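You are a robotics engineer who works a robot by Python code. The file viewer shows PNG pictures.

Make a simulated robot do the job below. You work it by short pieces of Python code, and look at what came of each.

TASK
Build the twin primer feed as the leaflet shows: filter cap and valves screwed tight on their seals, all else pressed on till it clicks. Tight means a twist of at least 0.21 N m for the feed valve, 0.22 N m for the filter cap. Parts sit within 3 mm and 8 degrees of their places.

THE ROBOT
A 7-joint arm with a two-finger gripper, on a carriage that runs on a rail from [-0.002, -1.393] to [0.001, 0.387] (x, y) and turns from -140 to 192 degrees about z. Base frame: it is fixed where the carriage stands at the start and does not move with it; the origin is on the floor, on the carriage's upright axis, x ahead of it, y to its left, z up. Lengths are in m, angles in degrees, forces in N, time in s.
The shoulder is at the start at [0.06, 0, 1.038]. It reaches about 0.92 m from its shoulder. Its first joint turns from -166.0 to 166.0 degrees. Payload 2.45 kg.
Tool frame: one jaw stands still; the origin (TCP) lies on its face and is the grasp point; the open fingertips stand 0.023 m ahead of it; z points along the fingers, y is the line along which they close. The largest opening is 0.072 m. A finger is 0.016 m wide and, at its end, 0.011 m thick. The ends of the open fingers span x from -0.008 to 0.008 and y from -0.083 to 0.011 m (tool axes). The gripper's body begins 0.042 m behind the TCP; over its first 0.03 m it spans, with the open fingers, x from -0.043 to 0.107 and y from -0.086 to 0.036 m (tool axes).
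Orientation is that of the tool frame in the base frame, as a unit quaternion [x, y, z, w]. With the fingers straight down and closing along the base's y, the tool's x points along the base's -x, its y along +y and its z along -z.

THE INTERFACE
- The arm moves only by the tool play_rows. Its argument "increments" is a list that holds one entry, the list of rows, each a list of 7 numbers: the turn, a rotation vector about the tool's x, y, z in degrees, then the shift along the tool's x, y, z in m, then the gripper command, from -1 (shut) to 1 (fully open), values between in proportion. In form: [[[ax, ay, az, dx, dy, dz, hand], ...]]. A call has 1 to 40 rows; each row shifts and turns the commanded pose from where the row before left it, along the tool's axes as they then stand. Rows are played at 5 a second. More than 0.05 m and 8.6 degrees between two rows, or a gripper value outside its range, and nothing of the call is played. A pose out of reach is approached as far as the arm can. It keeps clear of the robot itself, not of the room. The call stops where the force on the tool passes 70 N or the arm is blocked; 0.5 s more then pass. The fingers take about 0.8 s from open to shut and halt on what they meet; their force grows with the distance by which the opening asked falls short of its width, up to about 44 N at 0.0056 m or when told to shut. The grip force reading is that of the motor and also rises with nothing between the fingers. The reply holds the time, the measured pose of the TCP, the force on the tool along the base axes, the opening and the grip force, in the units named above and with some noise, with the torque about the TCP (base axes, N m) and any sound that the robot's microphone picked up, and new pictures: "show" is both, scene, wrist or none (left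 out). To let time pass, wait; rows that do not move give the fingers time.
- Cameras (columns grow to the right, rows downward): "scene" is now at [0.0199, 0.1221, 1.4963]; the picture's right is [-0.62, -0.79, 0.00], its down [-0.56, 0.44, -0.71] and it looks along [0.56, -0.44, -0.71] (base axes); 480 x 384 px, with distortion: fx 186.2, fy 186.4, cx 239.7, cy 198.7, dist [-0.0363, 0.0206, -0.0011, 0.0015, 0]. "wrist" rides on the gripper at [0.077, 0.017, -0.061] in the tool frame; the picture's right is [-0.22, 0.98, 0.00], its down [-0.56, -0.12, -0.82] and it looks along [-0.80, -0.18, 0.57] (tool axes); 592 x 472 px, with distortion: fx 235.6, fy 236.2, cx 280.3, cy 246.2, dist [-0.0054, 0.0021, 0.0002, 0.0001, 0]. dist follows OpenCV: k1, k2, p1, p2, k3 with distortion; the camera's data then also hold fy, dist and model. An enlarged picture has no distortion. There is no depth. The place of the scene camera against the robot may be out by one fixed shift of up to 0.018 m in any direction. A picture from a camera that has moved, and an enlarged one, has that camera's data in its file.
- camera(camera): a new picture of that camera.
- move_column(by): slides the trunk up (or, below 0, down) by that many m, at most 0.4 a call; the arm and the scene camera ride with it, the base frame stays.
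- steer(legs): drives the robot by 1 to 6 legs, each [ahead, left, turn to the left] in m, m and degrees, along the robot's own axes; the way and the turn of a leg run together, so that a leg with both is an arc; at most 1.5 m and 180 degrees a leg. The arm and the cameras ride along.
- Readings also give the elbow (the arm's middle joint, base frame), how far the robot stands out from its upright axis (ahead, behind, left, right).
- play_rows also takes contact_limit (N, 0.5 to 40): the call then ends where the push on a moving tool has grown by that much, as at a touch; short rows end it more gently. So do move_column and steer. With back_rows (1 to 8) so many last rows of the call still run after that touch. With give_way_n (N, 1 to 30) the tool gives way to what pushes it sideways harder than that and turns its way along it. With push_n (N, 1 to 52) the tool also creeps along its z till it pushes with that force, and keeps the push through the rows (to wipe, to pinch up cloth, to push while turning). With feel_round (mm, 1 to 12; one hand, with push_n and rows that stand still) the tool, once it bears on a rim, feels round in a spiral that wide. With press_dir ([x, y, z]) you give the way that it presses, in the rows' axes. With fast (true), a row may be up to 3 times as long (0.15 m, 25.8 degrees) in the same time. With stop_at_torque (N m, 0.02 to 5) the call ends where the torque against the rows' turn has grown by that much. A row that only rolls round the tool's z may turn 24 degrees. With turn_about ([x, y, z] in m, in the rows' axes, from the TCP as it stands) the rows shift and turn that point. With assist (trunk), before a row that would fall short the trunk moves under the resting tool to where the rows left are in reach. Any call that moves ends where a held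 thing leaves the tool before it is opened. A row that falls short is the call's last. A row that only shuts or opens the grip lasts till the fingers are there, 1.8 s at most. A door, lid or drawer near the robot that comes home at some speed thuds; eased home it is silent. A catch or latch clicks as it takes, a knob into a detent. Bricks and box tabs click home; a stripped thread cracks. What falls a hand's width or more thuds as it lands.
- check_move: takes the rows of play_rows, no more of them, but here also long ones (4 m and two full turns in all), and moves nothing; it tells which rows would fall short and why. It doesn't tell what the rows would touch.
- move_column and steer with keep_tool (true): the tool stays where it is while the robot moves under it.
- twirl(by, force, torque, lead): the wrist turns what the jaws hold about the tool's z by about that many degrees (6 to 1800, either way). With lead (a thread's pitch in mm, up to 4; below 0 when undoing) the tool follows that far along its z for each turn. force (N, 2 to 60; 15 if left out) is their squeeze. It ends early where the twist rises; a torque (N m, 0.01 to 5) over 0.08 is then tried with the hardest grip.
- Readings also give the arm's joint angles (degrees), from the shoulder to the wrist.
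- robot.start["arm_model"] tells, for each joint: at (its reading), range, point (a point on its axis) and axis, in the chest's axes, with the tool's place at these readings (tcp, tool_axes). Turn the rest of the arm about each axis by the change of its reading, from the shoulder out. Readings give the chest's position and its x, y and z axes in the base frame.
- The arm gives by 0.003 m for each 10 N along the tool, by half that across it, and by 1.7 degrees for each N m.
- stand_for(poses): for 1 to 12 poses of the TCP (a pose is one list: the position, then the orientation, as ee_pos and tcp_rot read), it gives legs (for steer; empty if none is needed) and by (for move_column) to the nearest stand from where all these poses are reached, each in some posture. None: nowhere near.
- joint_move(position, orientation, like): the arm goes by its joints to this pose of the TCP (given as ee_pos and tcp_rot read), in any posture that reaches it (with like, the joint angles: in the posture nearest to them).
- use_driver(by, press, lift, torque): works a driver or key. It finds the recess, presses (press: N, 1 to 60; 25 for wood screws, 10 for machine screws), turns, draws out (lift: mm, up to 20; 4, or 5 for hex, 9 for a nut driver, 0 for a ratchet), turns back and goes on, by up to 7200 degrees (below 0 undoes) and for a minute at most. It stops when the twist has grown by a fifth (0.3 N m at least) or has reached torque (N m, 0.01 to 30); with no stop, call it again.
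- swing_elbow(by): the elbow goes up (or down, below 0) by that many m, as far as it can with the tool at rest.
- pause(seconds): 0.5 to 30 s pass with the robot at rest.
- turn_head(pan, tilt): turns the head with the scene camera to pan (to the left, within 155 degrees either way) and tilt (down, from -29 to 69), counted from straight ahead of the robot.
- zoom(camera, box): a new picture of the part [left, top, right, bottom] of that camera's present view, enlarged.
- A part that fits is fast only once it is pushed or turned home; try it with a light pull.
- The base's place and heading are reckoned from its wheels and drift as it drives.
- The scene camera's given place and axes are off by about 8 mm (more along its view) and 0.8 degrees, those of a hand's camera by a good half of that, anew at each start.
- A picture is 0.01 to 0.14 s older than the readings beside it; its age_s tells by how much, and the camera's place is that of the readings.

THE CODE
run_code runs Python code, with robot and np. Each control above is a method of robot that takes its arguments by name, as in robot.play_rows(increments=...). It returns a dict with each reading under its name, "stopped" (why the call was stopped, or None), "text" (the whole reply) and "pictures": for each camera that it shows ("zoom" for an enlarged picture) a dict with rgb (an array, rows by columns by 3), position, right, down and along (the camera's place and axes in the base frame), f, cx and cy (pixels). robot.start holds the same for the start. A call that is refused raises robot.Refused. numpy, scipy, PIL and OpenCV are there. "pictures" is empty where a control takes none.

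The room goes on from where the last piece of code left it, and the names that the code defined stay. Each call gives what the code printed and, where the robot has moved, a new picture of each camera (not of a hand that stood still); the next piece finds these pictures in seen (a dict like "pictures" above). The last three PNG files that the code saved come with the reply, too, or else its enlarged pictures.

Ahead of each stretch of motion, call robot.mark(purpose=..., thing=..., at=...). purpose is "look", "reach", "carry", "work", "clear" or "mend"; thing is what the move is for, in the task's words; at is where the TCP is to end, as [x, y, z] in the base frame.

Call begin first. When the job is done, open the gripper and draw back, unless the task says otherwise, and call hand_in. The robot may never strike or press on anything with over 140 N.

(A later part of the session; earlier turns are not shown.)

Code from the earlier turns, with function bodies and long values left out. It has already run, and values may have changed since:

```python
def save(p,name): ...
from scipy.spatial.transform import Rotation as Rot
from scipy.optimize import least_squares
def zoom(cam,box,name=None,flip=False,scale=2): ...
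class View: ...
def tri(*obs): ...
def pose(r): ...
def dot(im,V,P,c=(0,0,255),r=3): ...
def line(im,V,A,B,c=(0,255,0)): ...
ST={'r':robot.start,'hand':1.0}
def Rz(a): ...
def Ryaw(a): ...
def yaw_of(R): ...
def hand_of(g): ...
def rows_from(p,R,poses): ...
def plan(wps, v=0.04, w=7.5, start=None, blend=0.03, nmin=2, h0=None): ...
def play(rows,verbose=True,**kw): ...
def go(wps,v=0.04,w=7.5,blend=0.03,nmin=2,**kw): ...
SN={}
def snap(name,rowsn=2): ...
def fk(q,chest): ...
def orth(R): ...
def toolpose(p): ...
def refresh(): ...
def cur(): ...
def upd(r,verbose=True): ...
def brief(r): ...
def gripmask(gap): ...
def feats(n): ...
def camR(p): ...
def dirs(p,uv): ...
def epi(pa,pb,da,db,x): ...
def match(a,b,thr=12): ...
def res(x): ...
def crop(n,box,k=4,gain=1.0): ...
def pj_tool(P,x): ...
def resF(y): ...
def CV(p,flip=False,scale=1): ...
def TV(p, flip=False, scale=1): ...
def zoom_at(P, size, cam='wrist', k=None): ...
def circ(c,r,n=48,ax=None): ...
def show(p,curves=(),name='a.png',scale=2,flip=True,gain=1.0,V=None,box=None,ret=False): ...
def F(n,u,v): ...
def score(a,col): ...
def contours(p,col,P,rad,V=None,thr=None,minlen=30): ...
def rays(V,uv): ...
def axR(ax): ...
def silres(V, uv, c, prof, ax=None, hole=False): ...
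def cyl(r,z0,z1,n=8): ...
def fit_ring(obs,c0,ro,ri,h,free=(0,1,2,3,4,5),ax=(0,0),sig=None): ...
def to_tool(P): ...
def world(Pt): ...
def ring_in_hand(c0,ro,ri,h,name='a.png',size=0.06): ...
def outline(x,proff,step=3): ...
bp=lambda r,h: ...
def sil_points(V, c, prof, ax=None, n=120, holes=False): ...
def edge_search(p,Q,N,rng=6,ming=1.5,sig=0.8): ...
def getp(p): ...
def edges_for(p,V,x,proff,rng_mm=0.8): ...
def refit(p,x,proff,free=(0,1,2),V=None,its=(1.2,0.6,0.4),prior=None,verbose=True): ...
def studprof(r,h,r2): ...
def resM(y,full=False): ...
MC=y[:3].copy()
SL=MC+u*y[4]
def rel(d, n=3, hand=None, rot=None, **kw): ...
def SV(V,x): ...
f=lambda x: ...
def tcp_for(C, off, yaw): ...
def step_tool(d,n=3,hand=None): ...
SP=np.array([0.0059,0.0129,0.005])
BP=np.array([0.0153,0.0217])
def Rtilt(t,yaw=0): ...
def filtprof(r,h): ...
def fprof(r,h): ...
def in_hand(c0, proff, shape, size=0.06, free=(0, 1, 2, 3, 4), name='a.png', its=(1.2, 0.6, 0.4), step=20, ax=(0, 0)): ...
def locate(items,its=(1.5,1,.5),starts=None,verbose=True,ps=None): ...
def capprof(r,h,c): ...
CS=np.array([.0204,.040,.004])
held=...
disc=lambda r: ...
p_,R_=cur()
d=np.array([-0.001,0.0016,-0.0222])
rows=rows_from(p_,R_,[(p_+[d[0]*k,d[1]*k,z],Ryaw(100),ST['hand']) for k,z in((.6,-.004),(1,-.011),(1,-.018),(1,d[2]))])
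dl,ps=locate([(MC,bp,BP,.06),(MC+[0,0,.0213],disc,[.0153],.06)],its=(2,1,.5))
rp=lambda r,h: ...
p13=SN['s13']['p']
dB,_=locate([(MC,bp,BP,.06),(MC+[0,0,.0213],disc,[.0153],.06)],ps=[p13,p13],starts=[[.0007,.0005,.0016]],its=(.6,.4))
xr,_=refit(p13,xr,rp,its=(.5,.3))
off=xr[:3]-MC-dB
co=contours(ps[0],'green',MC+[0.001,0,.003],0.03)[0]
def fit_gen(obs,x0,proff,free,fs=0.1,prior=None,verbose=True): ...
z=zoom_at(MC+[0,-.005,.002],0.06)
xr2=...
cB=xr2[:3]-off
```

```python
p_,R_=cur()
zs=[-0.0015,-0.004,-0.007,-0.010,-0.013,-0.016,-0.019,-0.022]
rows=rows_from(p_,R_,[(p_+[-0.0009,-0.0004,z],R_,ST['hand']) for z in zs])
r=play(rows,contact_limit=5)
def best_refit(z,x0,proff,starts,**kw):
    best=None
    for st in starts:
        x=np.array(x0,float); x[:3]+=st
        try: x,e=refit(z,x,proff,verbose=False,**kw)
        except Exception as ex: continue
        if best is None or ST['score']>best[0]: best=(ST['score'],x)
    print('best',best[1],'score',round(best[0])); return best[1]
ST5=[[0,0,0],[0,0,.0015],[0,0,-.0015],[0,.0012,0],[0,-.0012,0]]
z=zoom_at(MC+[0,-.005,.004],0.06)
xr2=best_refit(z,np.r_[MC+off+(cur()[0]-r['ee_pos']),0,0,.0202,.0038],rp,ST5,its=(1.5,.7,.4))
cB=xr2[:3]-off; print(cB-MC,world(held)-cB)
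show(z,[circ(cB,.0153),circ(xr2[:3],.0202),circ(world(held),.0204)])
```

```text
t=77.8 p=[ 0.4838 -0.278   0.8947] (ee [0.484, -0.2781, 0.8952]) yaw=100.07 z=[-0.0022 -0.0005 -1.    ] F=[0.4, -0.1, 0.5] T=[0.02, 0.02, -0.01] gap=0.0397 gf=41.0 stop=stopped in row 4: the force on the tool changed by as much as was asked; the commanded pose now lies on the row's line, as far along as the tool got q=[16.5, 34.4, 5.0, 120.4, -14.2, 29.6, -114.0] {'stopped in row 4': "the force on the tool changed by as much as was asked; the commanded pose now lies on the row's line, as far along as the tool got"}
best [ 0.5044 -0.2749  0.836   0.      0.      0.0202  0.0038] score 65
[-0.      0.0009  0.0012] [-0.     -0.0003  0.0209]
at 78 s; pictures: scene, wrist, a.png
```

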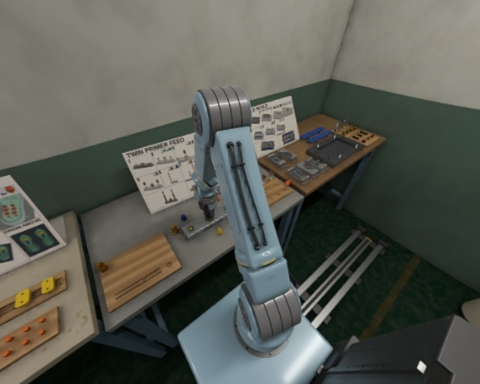

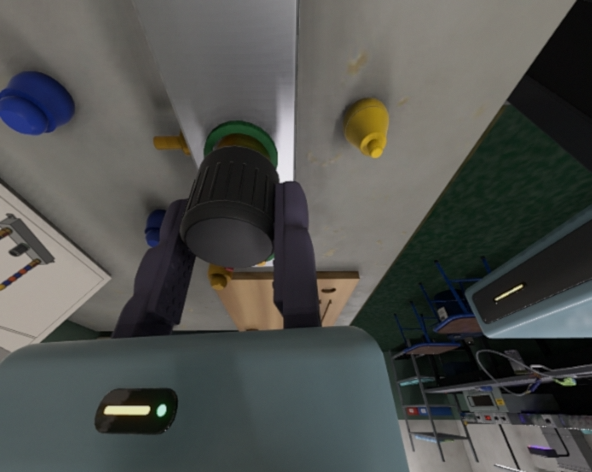

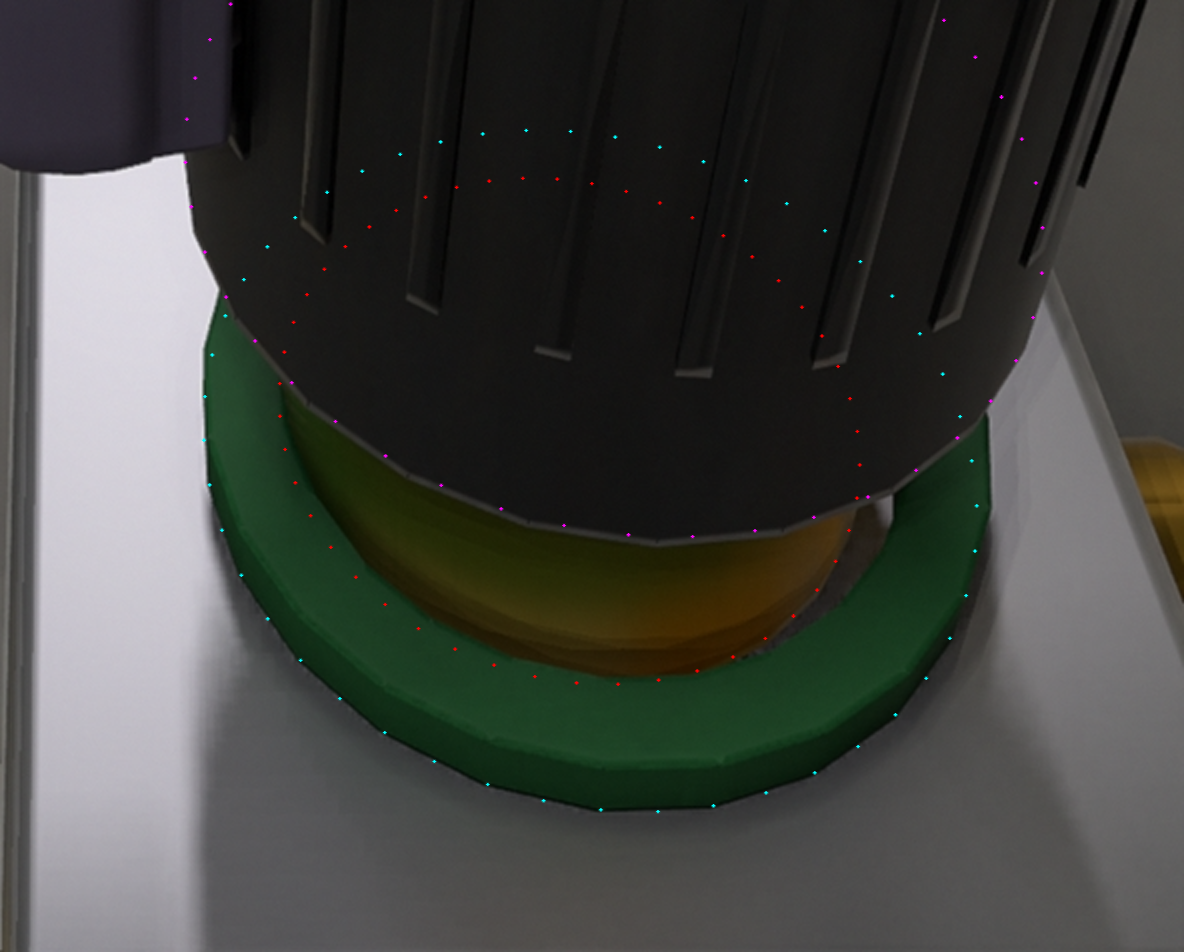

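```python
robot.mark(purpose='work',thing='seat the filter cap on its thread',at=list(cur()[0]-[0,0,.01]))
h=ST['hand']
r=play([[0,0,0,0,0,0,h]]*3,push_n=10,feel_round=2); print(r['text'][-500:])
z=zoom_at(MC+[0,-.005,.004],0.06)
xr2=best_refit(z,np.r_[MC+off+(cur()[0]-r['ee_pos']),0,0,.0202,.0038],rp,ST5,its=(1.5,.7,.4))
cB=xr2[:3]-off; print(cB-MC,world(held)-cB)
show(z,[circ(cB,.0153),circ(xr2[:3],.0202),circ(world(held),.0204)])
```

```text
t=81.0 p=[ 0.4826 -0.2771  0.8825] (ee [0.483, -0.2764, 0.8828]) yaw=100.06 z=[ 0.0004 -0.0022 -1.    ] F=[-0.5, 0.8, 1.5] T=[-0.02, -0.06, 0.03] gap=0.0397 gf=41.1 stop=stopped in row 3: it sank and bears again, or is held from two sides; the commanded pose is now the measured one q=[16.2, 35.9, 4.8, 120.6, -14.2, 27.5, -112.8] {'mean force': [-0.95, 0.43, 5.44], 'the tool went since the first touch': [0.0002, 0.0012, -0.0125], 'stopped in row 3': 'it sank and bears again, or is held from two sides; the commanded pose is now the measured one'}
allow a turn about the tool's z of: [360.0, -100.0]
the tool went since the first touch: [0.0002, 0.0012, -0.0125]
trunk travel left (down, up): [-0.522, 0.068]
robot x, y, heading: [0.0017, -0.1873, -0.2]
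stands out: [0.564, 0.228, 0.78, 1.42]
chest position: [-0.0002, -0.1828, 1.039]
chest axes: [[1.0, 0.0, 0.0001], [0.0, 1.0, 0.0], [-0.0001, 0.0, 1.0]]
head pan, tilt: [-38.0, 45.0]
stopped in row 3: it sank and bears again, or is held from two sides; the commanded pose is now the measured one
best [ 0.5031 -0.2754  0.837   0.      0.      0.0202  0.0038] score 64
[-0.0013  0.0004  0.0022] [0.0002 0.0009 0.0078]
at 81 s; pictures: scene, wrist, a.png
```

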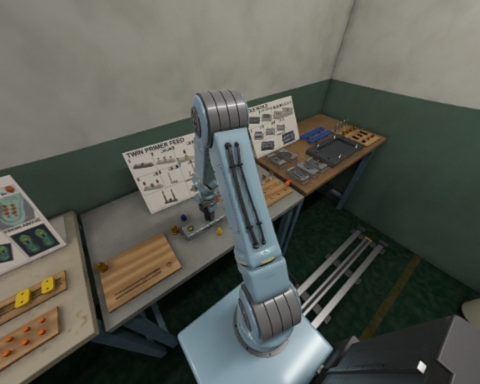

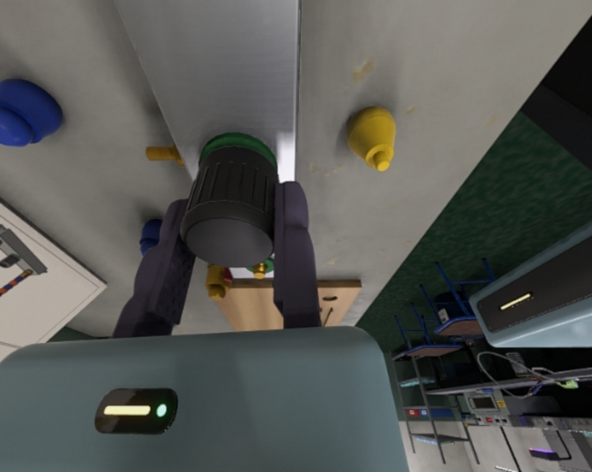

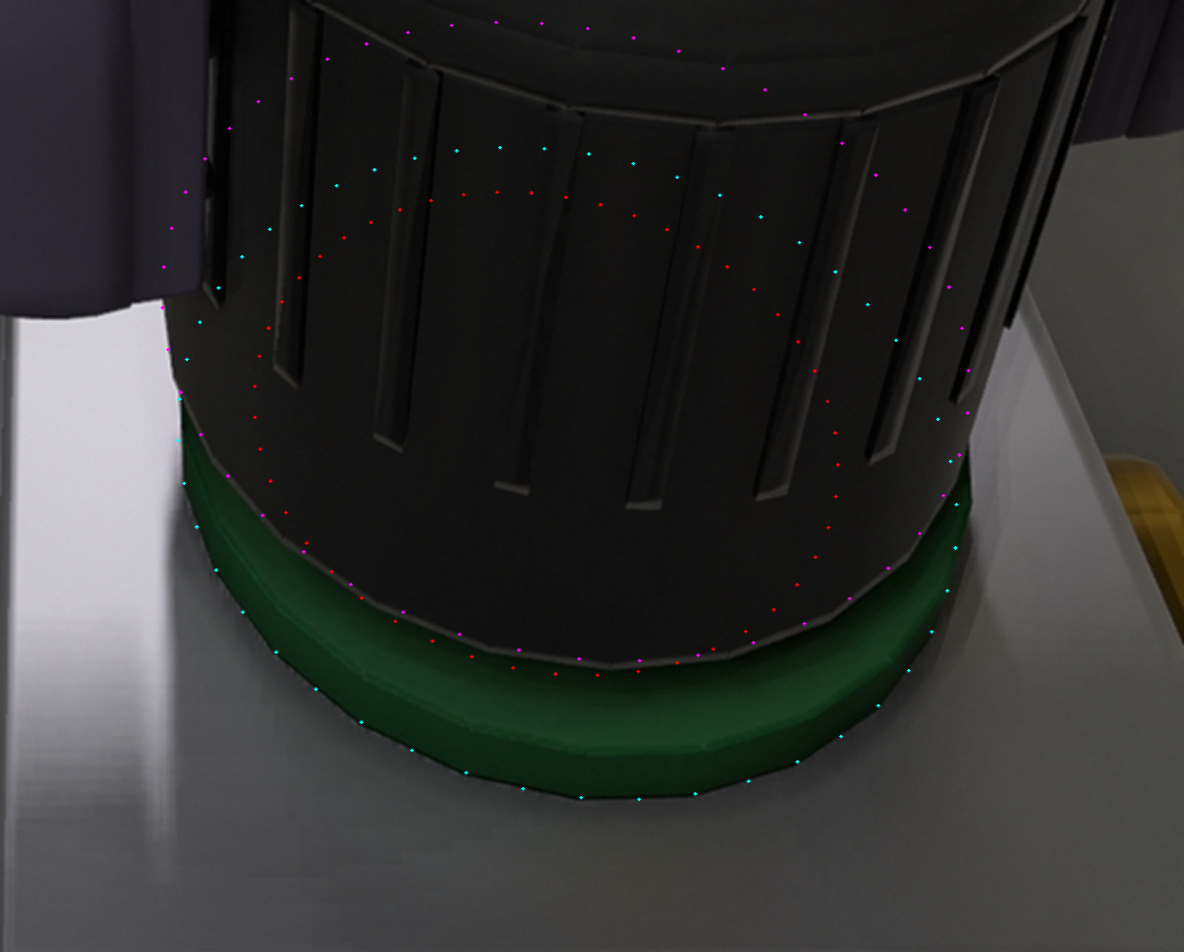

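```python
robot.mark(purpose='work',thing='screw the filter cap tight',at=list(tcp_for(MC+[0,0,.005],held,-170)))
def turn_rows(total,step,h,dz=0):
    n=int(np.ceil(abs(total)/step))+1
    w=np.minimum(np.minimum(np.arange(1,n+1),np.arange(n,0,-1))/2,1.0); w=w/w.sum()
    return [[0,0,float(total*k),0,0,float(dz*k),h] for k in w]
def axis_torque(r,c):
    p_,R_=cur(); F_=np.array(r['wrist_force']); return r['torque'][2]+np.cross(p_-world(c),F_)[2]
rows=turn_rows(270,16,h); print(len(rows))
z0=(cur()[0][2]+r['ee_pos'][2])/2
r=play(rows,push_n=6,stop_at_torque=0.14,turn_about=[float(held[0]),float(held[1]),0])
print(r.get("joints allow a turn about the tool's z of"),'dz',(cur()[0][2]+r['ee_pos'][2])/2-z0,'axis torque',axis_torque(r,held),world(held)-MC)
z=zoom_at(MC+[0,0,.01],0.08); show(z,[circ(world(held),.0204)])
```

```text
18
Traceback (most recent call last):
  File "code67", line 11, in <module>
    r=play(rows,push_n=6,stop_at_torque=0.14,turn_about=[float(held[0]),float(held[1]),0])
  File "code9", line 55, in play
    r=robot.play_rows(increments=[rows[i:i+40]],**kw); ST['hand']=rows[i:i+40][-1][6]
Refused: row 2 steps farther than a row can; nothing moved
at 81 s; pictures: scene, wrist
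```

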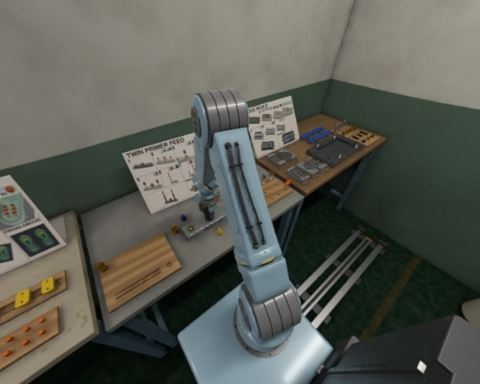

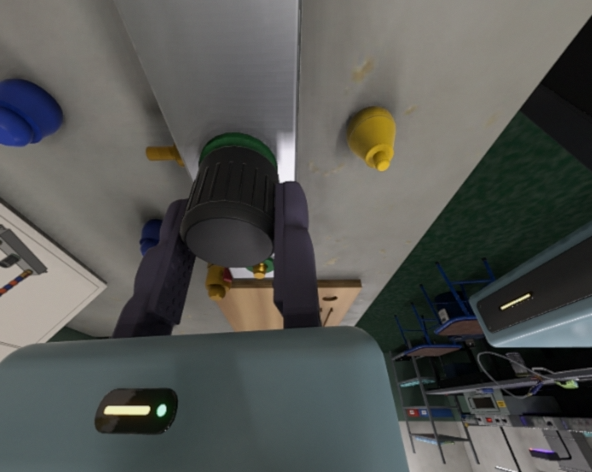

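```python
rows=turn_rows(270,8.4,h); print(len(rows),max(x_[2] for x_ in rows))
r=play(rows,push_n=6,stop_at_torque=0.14,turn_about=[float(held[0]),float(held[1]),0])
print(r.get("joints allow a turn about the tool's z of"),'dz',(cur()[0][2]+r['ee_pos'][2])/2-z0,'axis torque',axis_torque(r,held),world(held)-MC)
z=zoom_at(MC+[0,0,.01],0.08); show(z,[circ(world(held),.0204)])
```

```text
34 8.181818181818182
t=92.7 p=[ 0.506  -0.2951  0.8806] (ee [0.5062, -0.2945, 0.8812]) yaw=-169.74 z=[-0.0023 -0.0012 -1.    ] F=[-3.6, -0.8, 5.0] T=[0.04, 0.03, 0.12] gap=0.0397 gf=41.1 stop=None q=[-27.9, 57.5, -61.6, 115.3, 49.8, 62.9, 81.3] {}
[150.0, -360.0] dz -0.0017772149842020246 axis torque 0.04554904906378851 [-0.0015 -0.0006  0.008 ]
at 93 s; pictures: scene, wrist, a.png
```

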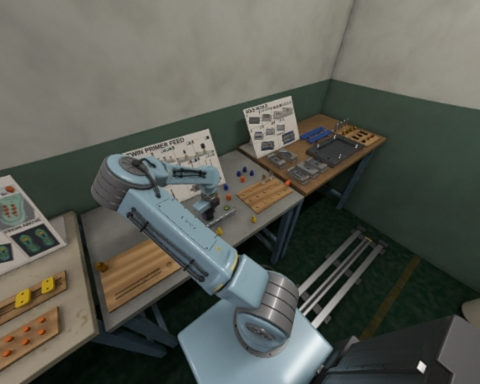

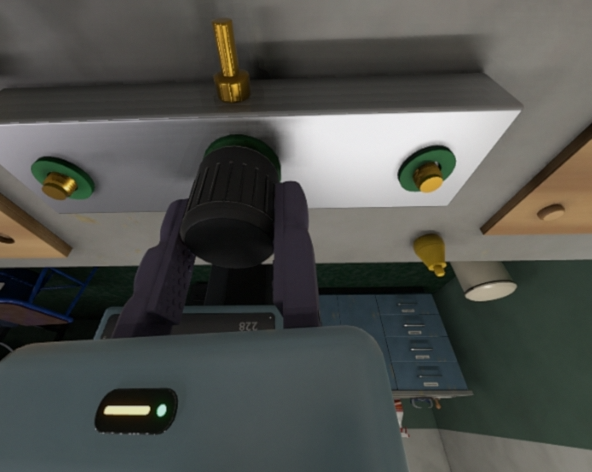

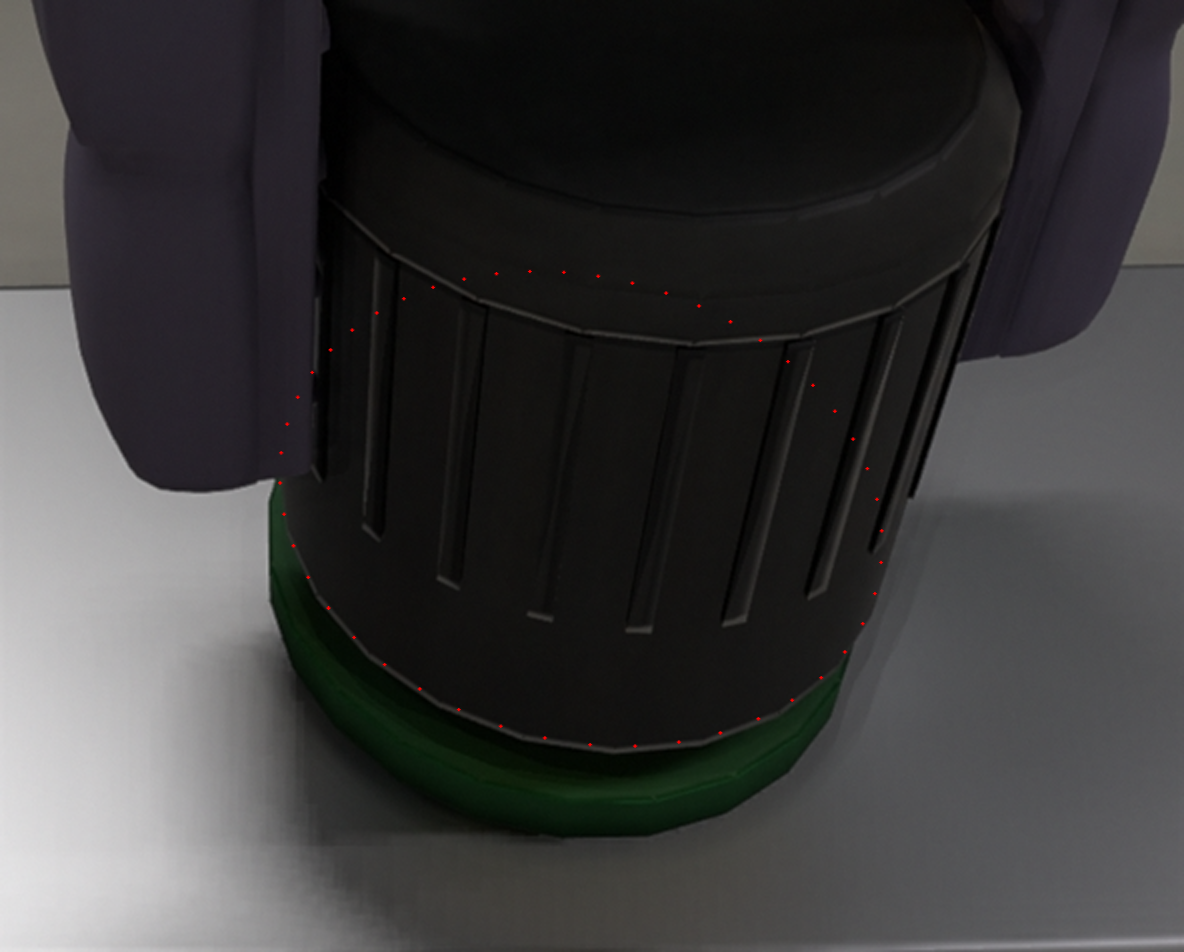

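```python
ho=hand_of(0.0495); hc=hand_of(0.034)
r=play([[0,0,0,0,0.002,-0.0015,hand_of(.045)],[0,0,0,0,0.0025,0,ho]])
c=[float(held[0]),float(held[1]-0.0045),0]
r=play(turn_rows(-200,20,ho),fast=True,turn_about=c)
z=zoom_at(MC+[0,0,.025],0.085)
xc=best_refit(z,np.r_[MC+[0,0,.0062],0,0,CS],capprof,ST5,its=(2,1,.5)); ct=to_tool(xc[:3]); print(ct)
show(z,outline(xc,capprof,13),gain=1.5)
```

```text
t=93.5 p=[ 0.5081 -0.2977  0.8805] (ee [0.5065, -0.2973, 0.88]) yaw=-169.62 z=[-0.0018 -0.0023 -1.    ] F=[-0.6, 0.1, 0.0] T=[-0.01, -0.01, 0.01] gap=0.0498 gf=0.1 stop=None q=[-27.3, 57.7, -61.6, 114.8, 49.7, 63.1, 81.2] {}
t=96.1 p=[ 0.4909 -0.2519  0.8812] (ee [0.4907, -0.252, 0.8811]) yaw=30.64 z=[ 0.0005 -0.0029 -1.    ] F=[0.2, 0.4, -0.5] T=[-0.01, 0.01, 0.02] gap=0.0498 gf=0.0 stop=None q=[2.8, 36.6, -7.9, 120.2, 4.4, 27.6, -57.3] {}
best [ 0.503  -0.2743  0.8442  0.      0.      0.0204  0.04    0.004 ] score 70
[ 0.001  -0.0253  0.037 ]
at 96 s; pictures: scene, wrist, a.png
```

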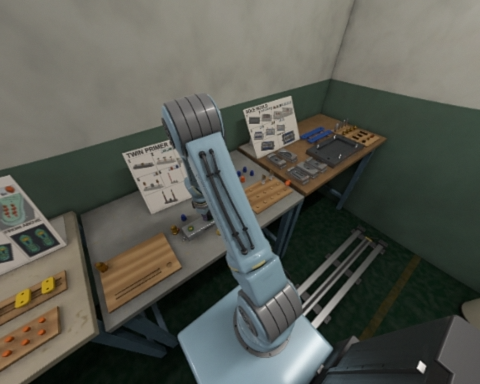

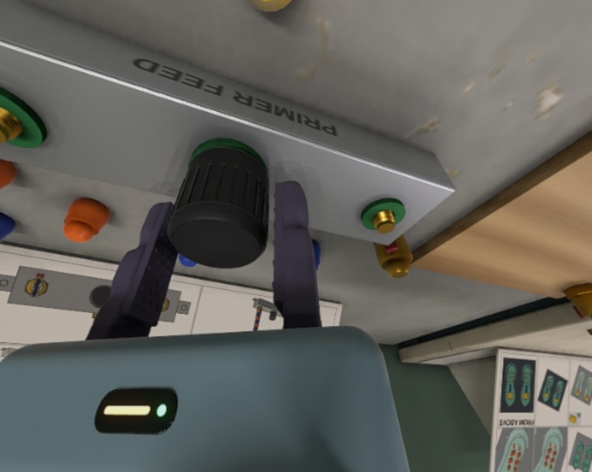

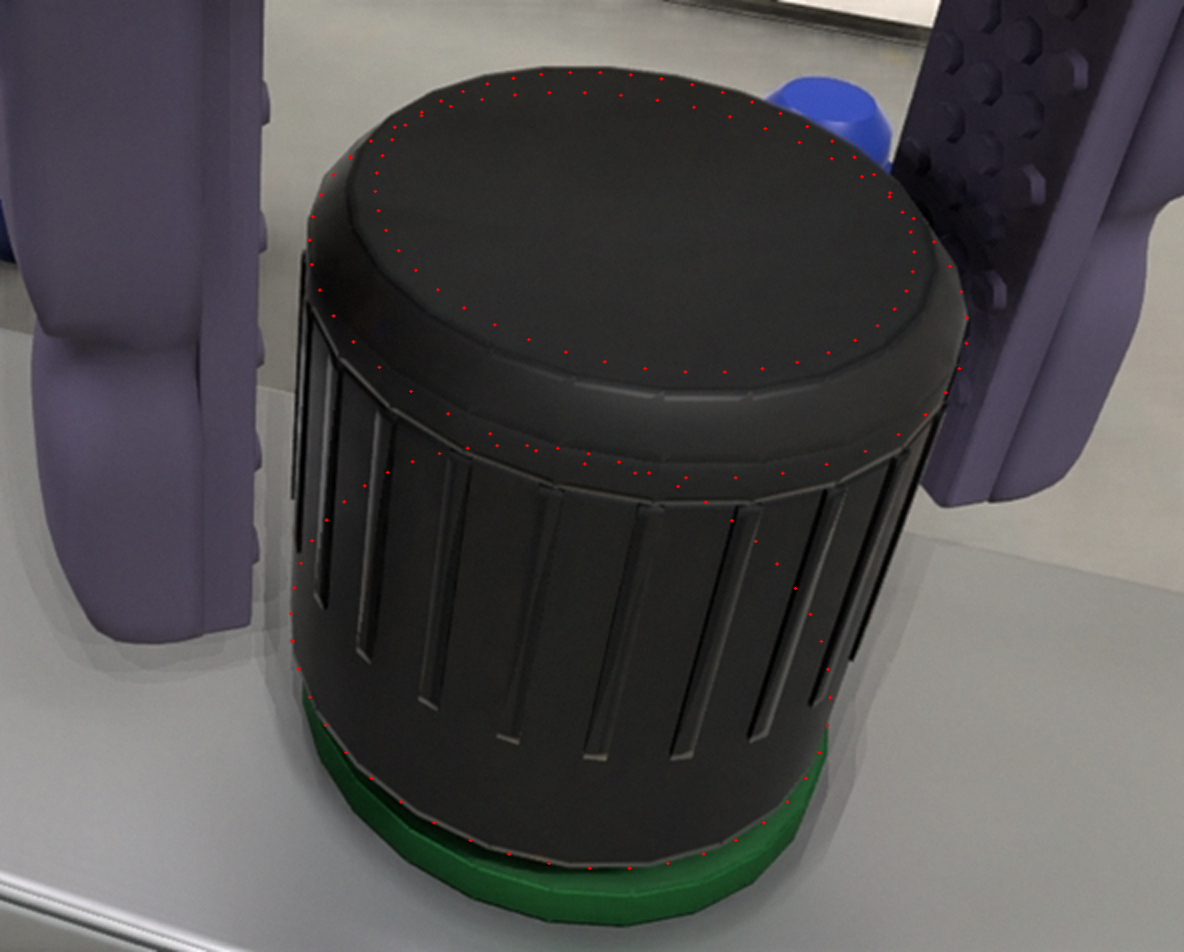

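```python
dl,ps=locate([(SL,studprof,SP,.05)]); print('cap base above manifold',xc[:3]-MC-dl)
r=play([[0,0,0,0.0005,-0.0025,0,hand_of(.045)],[0,0,0,0.0005,-0.0026,0,hand_of(.041)],[0,0,0,0,0,0,hand_of(.0365)],[0,0,0,0,0,0,hand_of(.0365)]])
r=upd(robot.twirl(by=1080,force=20,torque=0.30,lead=2)); print(r['text'])
ST['hand']=hand_of(r['finger_gap'])
z=zoom_at(MC+[0,0,.025],0.085)
xc=best_refit(z,np.r_[MC+[0,0,.005],0,0,CS],capprof,ST5,its=(2,1,.5)); ct=to_tool(xc[:3]); print(ct)
show(z,outline(xc,capprof,13),gain=1.5)
```

```text
shift [ 0.0003  0.0012 -0.0003] med 0.036 inl 0.85 score 65
cap base above manifold [-0.001  -0.0008  0.0094]
t=97.5 p=[ 0.4928 -0.2573  0.8796] (ee [0.4924, -0.2568, 0.8792]) yaw=30.33 z=[ 0.003 -0.001 -1.   ] F=[1.8, 1.7, 0.4] T=[0.0, 0.02, -0.01] gap=0.0395 gf=25.1 stop=None q=[3.6, 36.8, -7.8, 119.7, 4.3, 27.7, -57.8] {'mean force': [2.28, 0.75, -0.65]}
t=169.8 p=[ 0.4954 -0.2553  0.8765] (ee [0.4953, -0.2547, 0.8765]) yaw=36.47 z=[-0.002   0.0096 -1.    ] F=[-1.1, -1.1, -0.1] T=[0.03, 0.02, -0.01] gap=0.0389 gf=43.7 stop=the arm has no room for the strokes q=[-36.5, 109.9, -110.8, 118.9, 25.6, 162.8, 173.6] {'fingers rolled': 347.0, 'strokes': 10}
time_s: 169.8
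ee_pos: [0.4953, -0.2547, 0.8765]
tcp_rot: [-0.315, 0.949, 0.005, 0.001]
wrist_force: [-1.1, -1.1, -0.1]
torque: [0.03, 0.02, -0.01]
finger_gap: 0.0389
grasp_force: 43.7
joint angles: [-36.5, 109.9, -110.8, 118.9, 25.6, 162.8, 173.6]
elbow: [0.3916, 0.0166, 0.9144]
trunk travel left (down, up): [-0.524, 0.066]
robot x, y, heading: [0.0017, -0.1873, -0.2]
stands out: [0.56, 0.228, 0.78, 1.42]
chest position: [0.0002, -0.1835, 1.0404]
chest axes: [[1.0, -0.0001, -0.0001], [0.0001, 1.0, 0.0], [0.0001, 0.0, 1.0]]
head pan, tilt: [-38.0, 45.0]
fingers rolled: 347.0
strokes: 10
stopped: the arm has no room for the strokes
best [ 0.5033 -0.2744  0.8416  0.      0.      0.0204  0.04    0.004 ] score 68
[ 0.0051 -0.0204  0.0347]
at 170 s; pictures: scene, wrist, a.png
```

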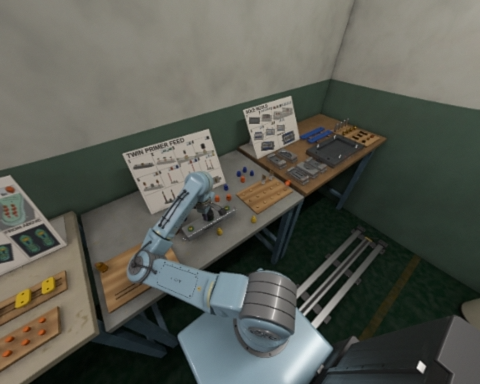

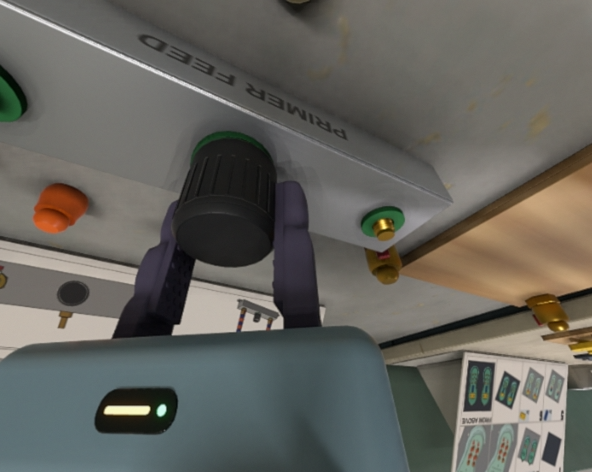

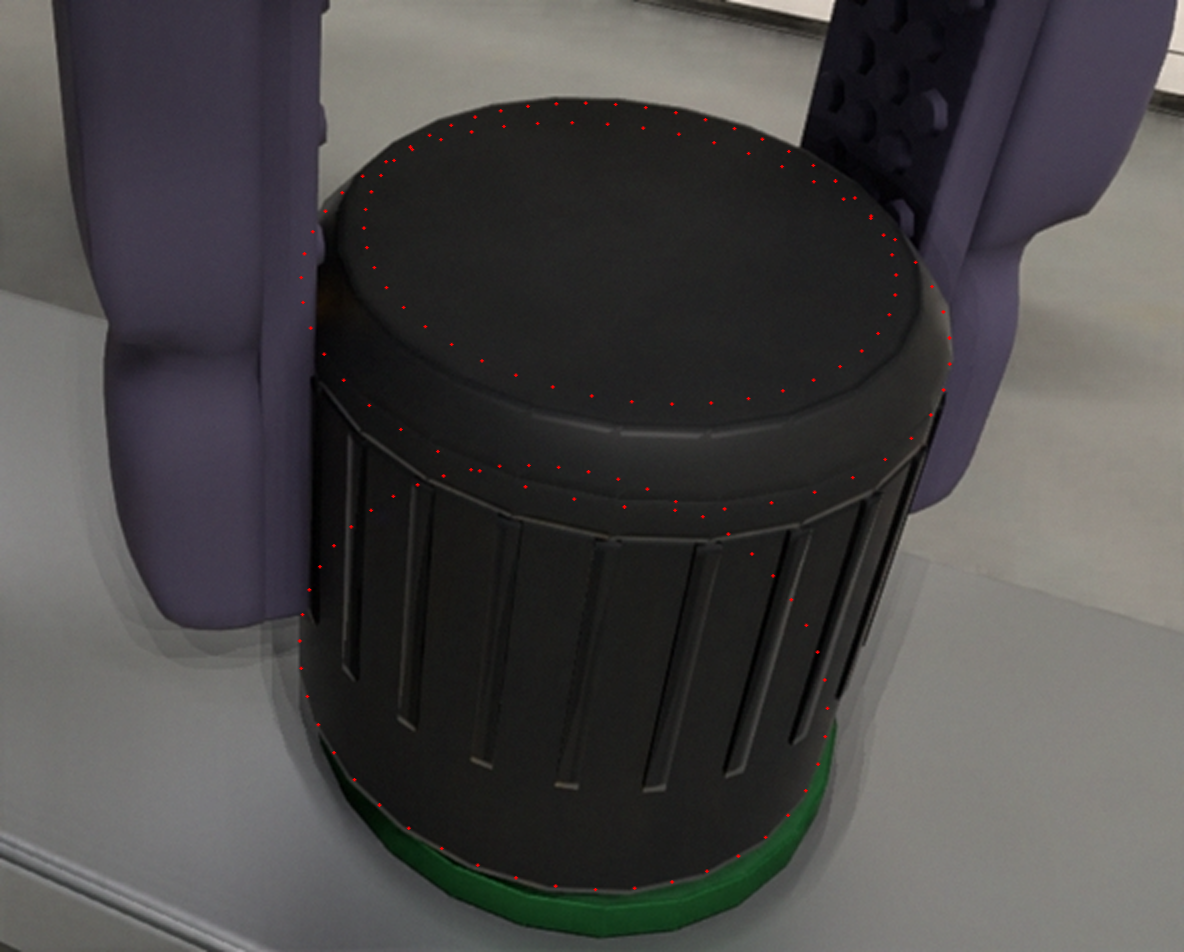

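```python
dl,ps=locate([(SL,studprof,SP,.05)]); print('cap base above manifold',xc[:3]-MC-dl)
zoom('scene',[80,150,260,330],'b.png')
z=zoom_at(MC+[-0.01,-0.005,.005],0.05); show(z,[],gain=2)
ho=hand_of(0.056)
rows=[[0,0,0,0.002,0.003,0,hand_of(.047)],[0,0,0,0.003,0.0046,0,ho]]
c=np.array([0,-0.028,0])
def about(rows,c):
    out=[]
    for w in rows:
        Q=Rot.from_rotvec(w[:3],degrees=True).as_matrix(); out.append([*w[:3],*map(float,np.array(w[3:6])+c-Q@c),w[6]])
    return out
print(robot.check_move(increments=[rows+about(turn_rows(-400,15,ho),c)])['text'])
```

```text
shift [-0.0003  0.0002 -0.0001] med 0.03 inl 0.93 score 71
cap base above manifold [0.     0.0002 0.0065]
every row is in reach
at 170 s; pictures: scene, wrist, b.png, a.png
```

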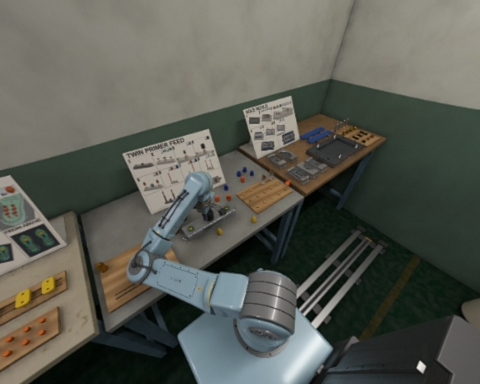

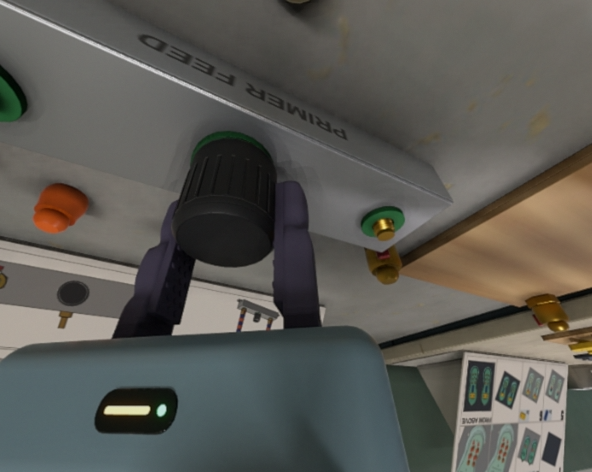

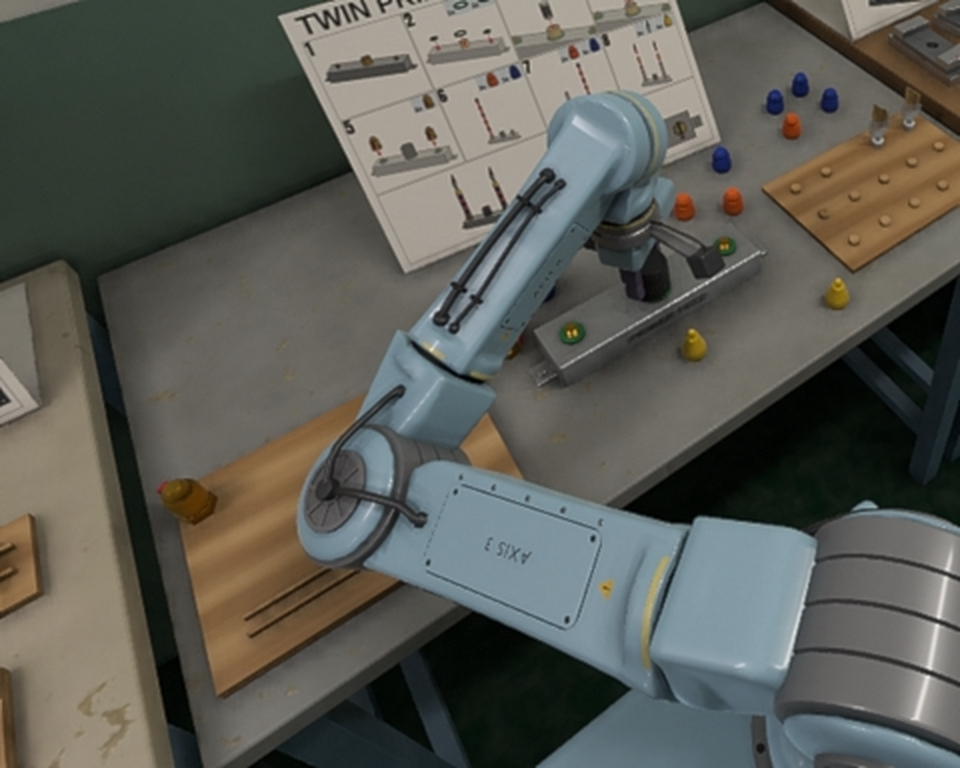

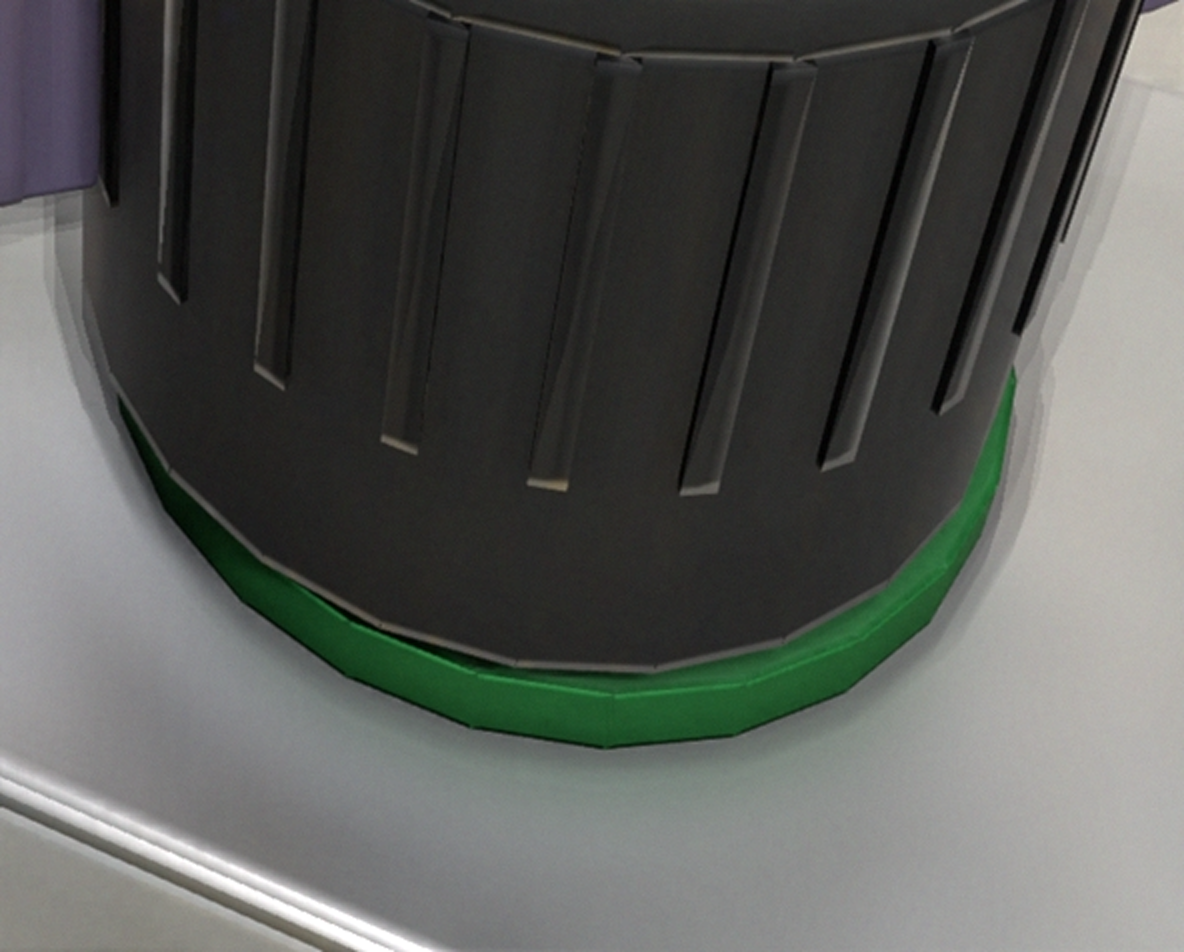

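```python
robot.mark(purpose='mend',thing='unwind the wrist for the filter cap',at=list(tcp_for(MC+[0,0,.0065],[0,-.028,.036],96)))
r=play([[0,0,0,0.002,0.003,-0.0005,hand_of(.047)],[0,0,0,0.003,0.0046,-0.0005,ho]])
r=play(turn_rows(-180,14,ho),fast=True,turn_about=[0,-0.028,0]); print(r['elbow'])
z=zoom_at(MC+[0,0,.025],0.085)
xc=best_refit(z,np.r_[MC+[0,0,.0065],0,0,CS],capprof,ST5,its=(2,1,.5)); ct=to_tool(xc[:3]); print(ct)
if np.hypot(ct[0],ct[1]+.028)<0.004 and not r['stopped']:
    r=play(turn_rows(-240,18,ho),fast=True,turn_about=[float(ct[0]),float(ct[1]),0]); print(r['elbow'])
    z=zoom_at(MC+[0,0,.025],0.085)
    xc=best_refit(z,np.r_[MC+[0,0,.0065],0,0,CS],capprof,ST5,its=(2,1,.5)); ct=to_tool(xc[:3]); print(ct)
show(z,outline(xc,capprof,13),gain=1.5)
```

```text
t=170.8 p=[ 0.4869 -0.2511  0.879 ] (ee [0.484, -0.2517, 0.8782]) yaw=36.52 z=[-0.0031  0.0107 -0.9999] F=[-0.8, 0.3, -0.1] T=[0.03, 0.02, -0.01] gap=0.056 gf=0.1 stop=None q=[-37.5, 109.5, -110.4, 120.8, 25.1, 162.1, 172.9] {}
t=174.1 p=[ 0.5214 -0.2981  0.8757] (ee [0.5203, -0.2967, 0.8771]) yaw=-143.05 z=[-0.0023  0.0148 -0.9999] F=[0.2, 0.6, -0.8] T=[-0.01, 0.0, 0.0] gap=0.056 gf=0.0 stop=None q=[-33.5, 81.3, -84.7, 112.3, 53.5, 99.4, 34.5] {}
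[0.4167, 0.006, 1.1004]
best [ 0.5037 -0.2752  0.8411  0.      0.      0.0204  0.04    0.004 ] score 63
[-0.0007 -0.0285  0.035 ]
t=177.6 p=[ 0.473  -0.2782  0.8769] (ee [0.4748, -0.2772, 0.8764]) yaw=96.55 z=[-0.0056  0.0102 -0.9999] F=[0.1, -0.1, 0.8] T=[-0.03, 0.0, -0.01] gap=0.056 gf=0.1 stop=None q=[-9.1, 39.7, -28.7, 122.0, 32.7, 33.2, -156.5] {}
[0.344, -0.1562, 1.3296]
best [ 0.5011 -0.2745  0.8419  0.      0.      0.0204  0.04    0.004 ] score 65
[-0.0001 -0.0284  0.0348]
at 178 s; pictures: scene, wrist, a.png
```

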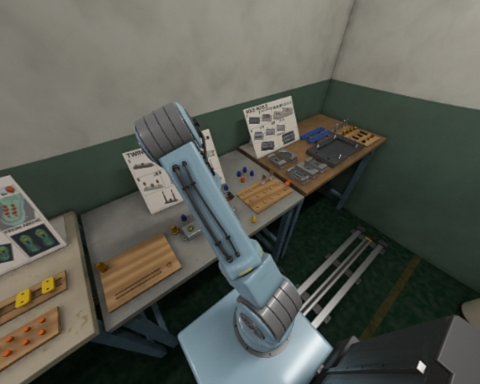

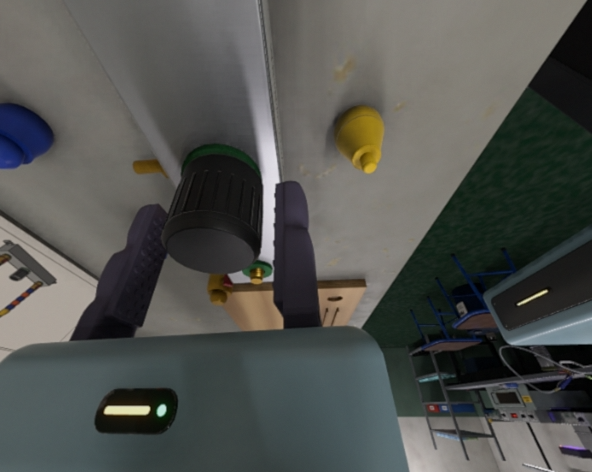

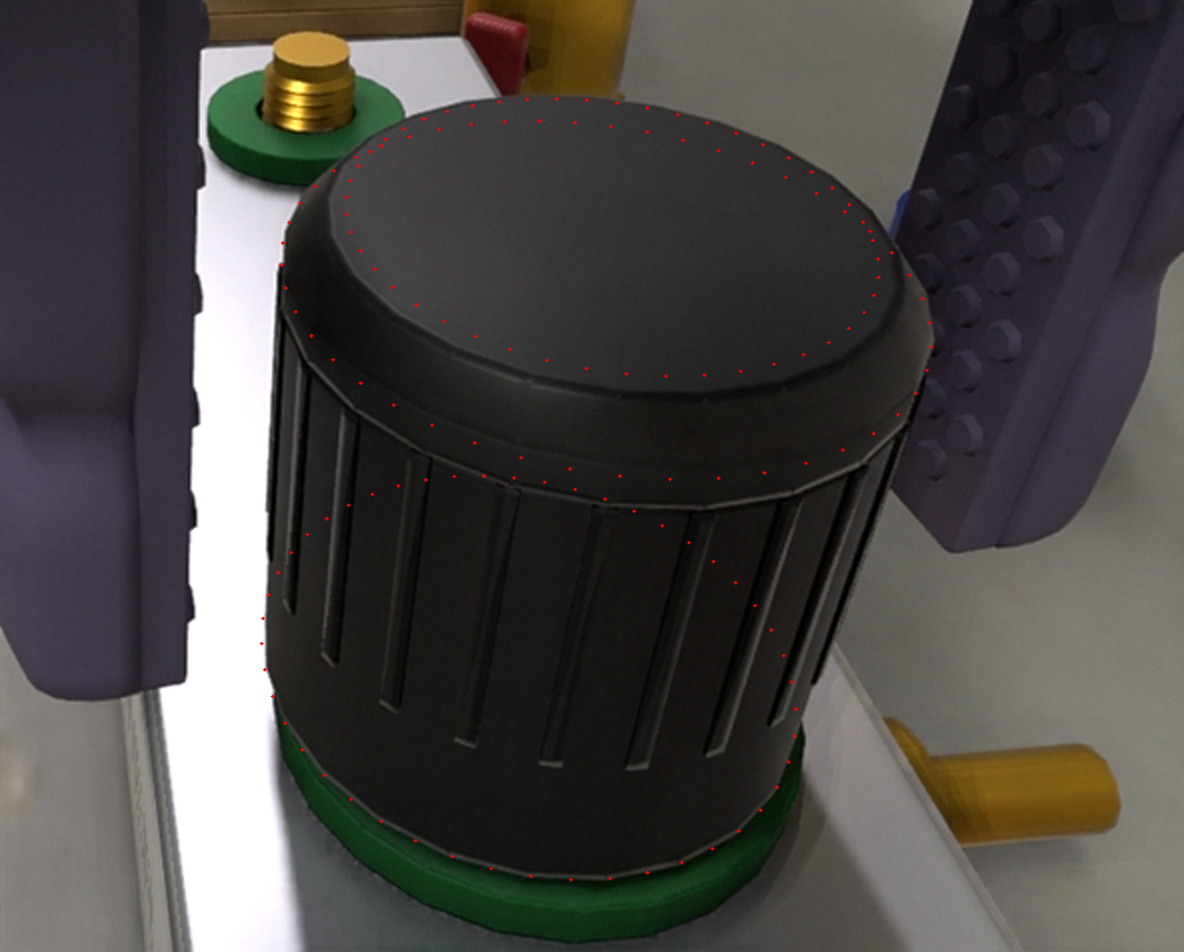

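```python
robot.mark(purpose='work',thing='screw the filter cap tight',at=list(tcp_for(MC+[0,0,.004],[0,-.02,.035],-170)))
p_,R_=cur(); yw=yaw_of(R_); T=tcp_for(xc[:3],[0,-0.0203,0.035],yw); hc=hand_of(0.0378)
rows=rows_from(p_,R_,[((p_+T)/2,Ryaw(yw),hand_of(.048)),(T,Ryaw(yw),hand_of(.042)),(T,Ryaw(yw),hc),(T,Ryaw(yw),hc),(T,Ryaw(yw),hc)])
r=play(rows); held=np.array([0,-0.0203,0.035])
r=play(turn_rows(270,8.4,hc,dz=0.0019),stop_at_torque=0.15,turn_about=[0,-0.0203,0]); print(r['elbow'],'axis torque',axis_torque(r,held))
z=zoom_at(MC+[0,0,.015],0.085); show(z,[],gain=2)
```

```text
t=179.5 p=[ 0.4829 -0.2763  0.8778] (ee [0.4819, -0.2775, 0.878]) yaw=96.67 z=[ 0.0069  0.0005 -1.    ] F=[1.3, 0.1, 0.8] T=[-0.02, 0.0, 0.02] gap=0.0396 gf=15.9 stop=None q=[-7.8, 39.5, -26.5, 121.0, 30.2, 31.9, -153.0] {'mean force': [0.75, 0.23, 0.05]}
t=186.7 p=[ 0.5063 -0.2951  0.8763] (ee [0.5045, -0.294, 0.8775]) yaw=-173.51 z=[ 0.0025  0.0024 -1.    ] F=[1.0, 3.6, 5.0] T=[0.0, 0.12, 0.04] gap=0.0396 gf=15.8 stop=None q=[-34.7, 79.6, -83.3, 115.6, 54.7, 95.4, 65.0] {}
[0.4086, 0.0125, 1.1137] axis torque 0.06820189057363156
at 187 s; pictures: scene, wrist, a.png
```

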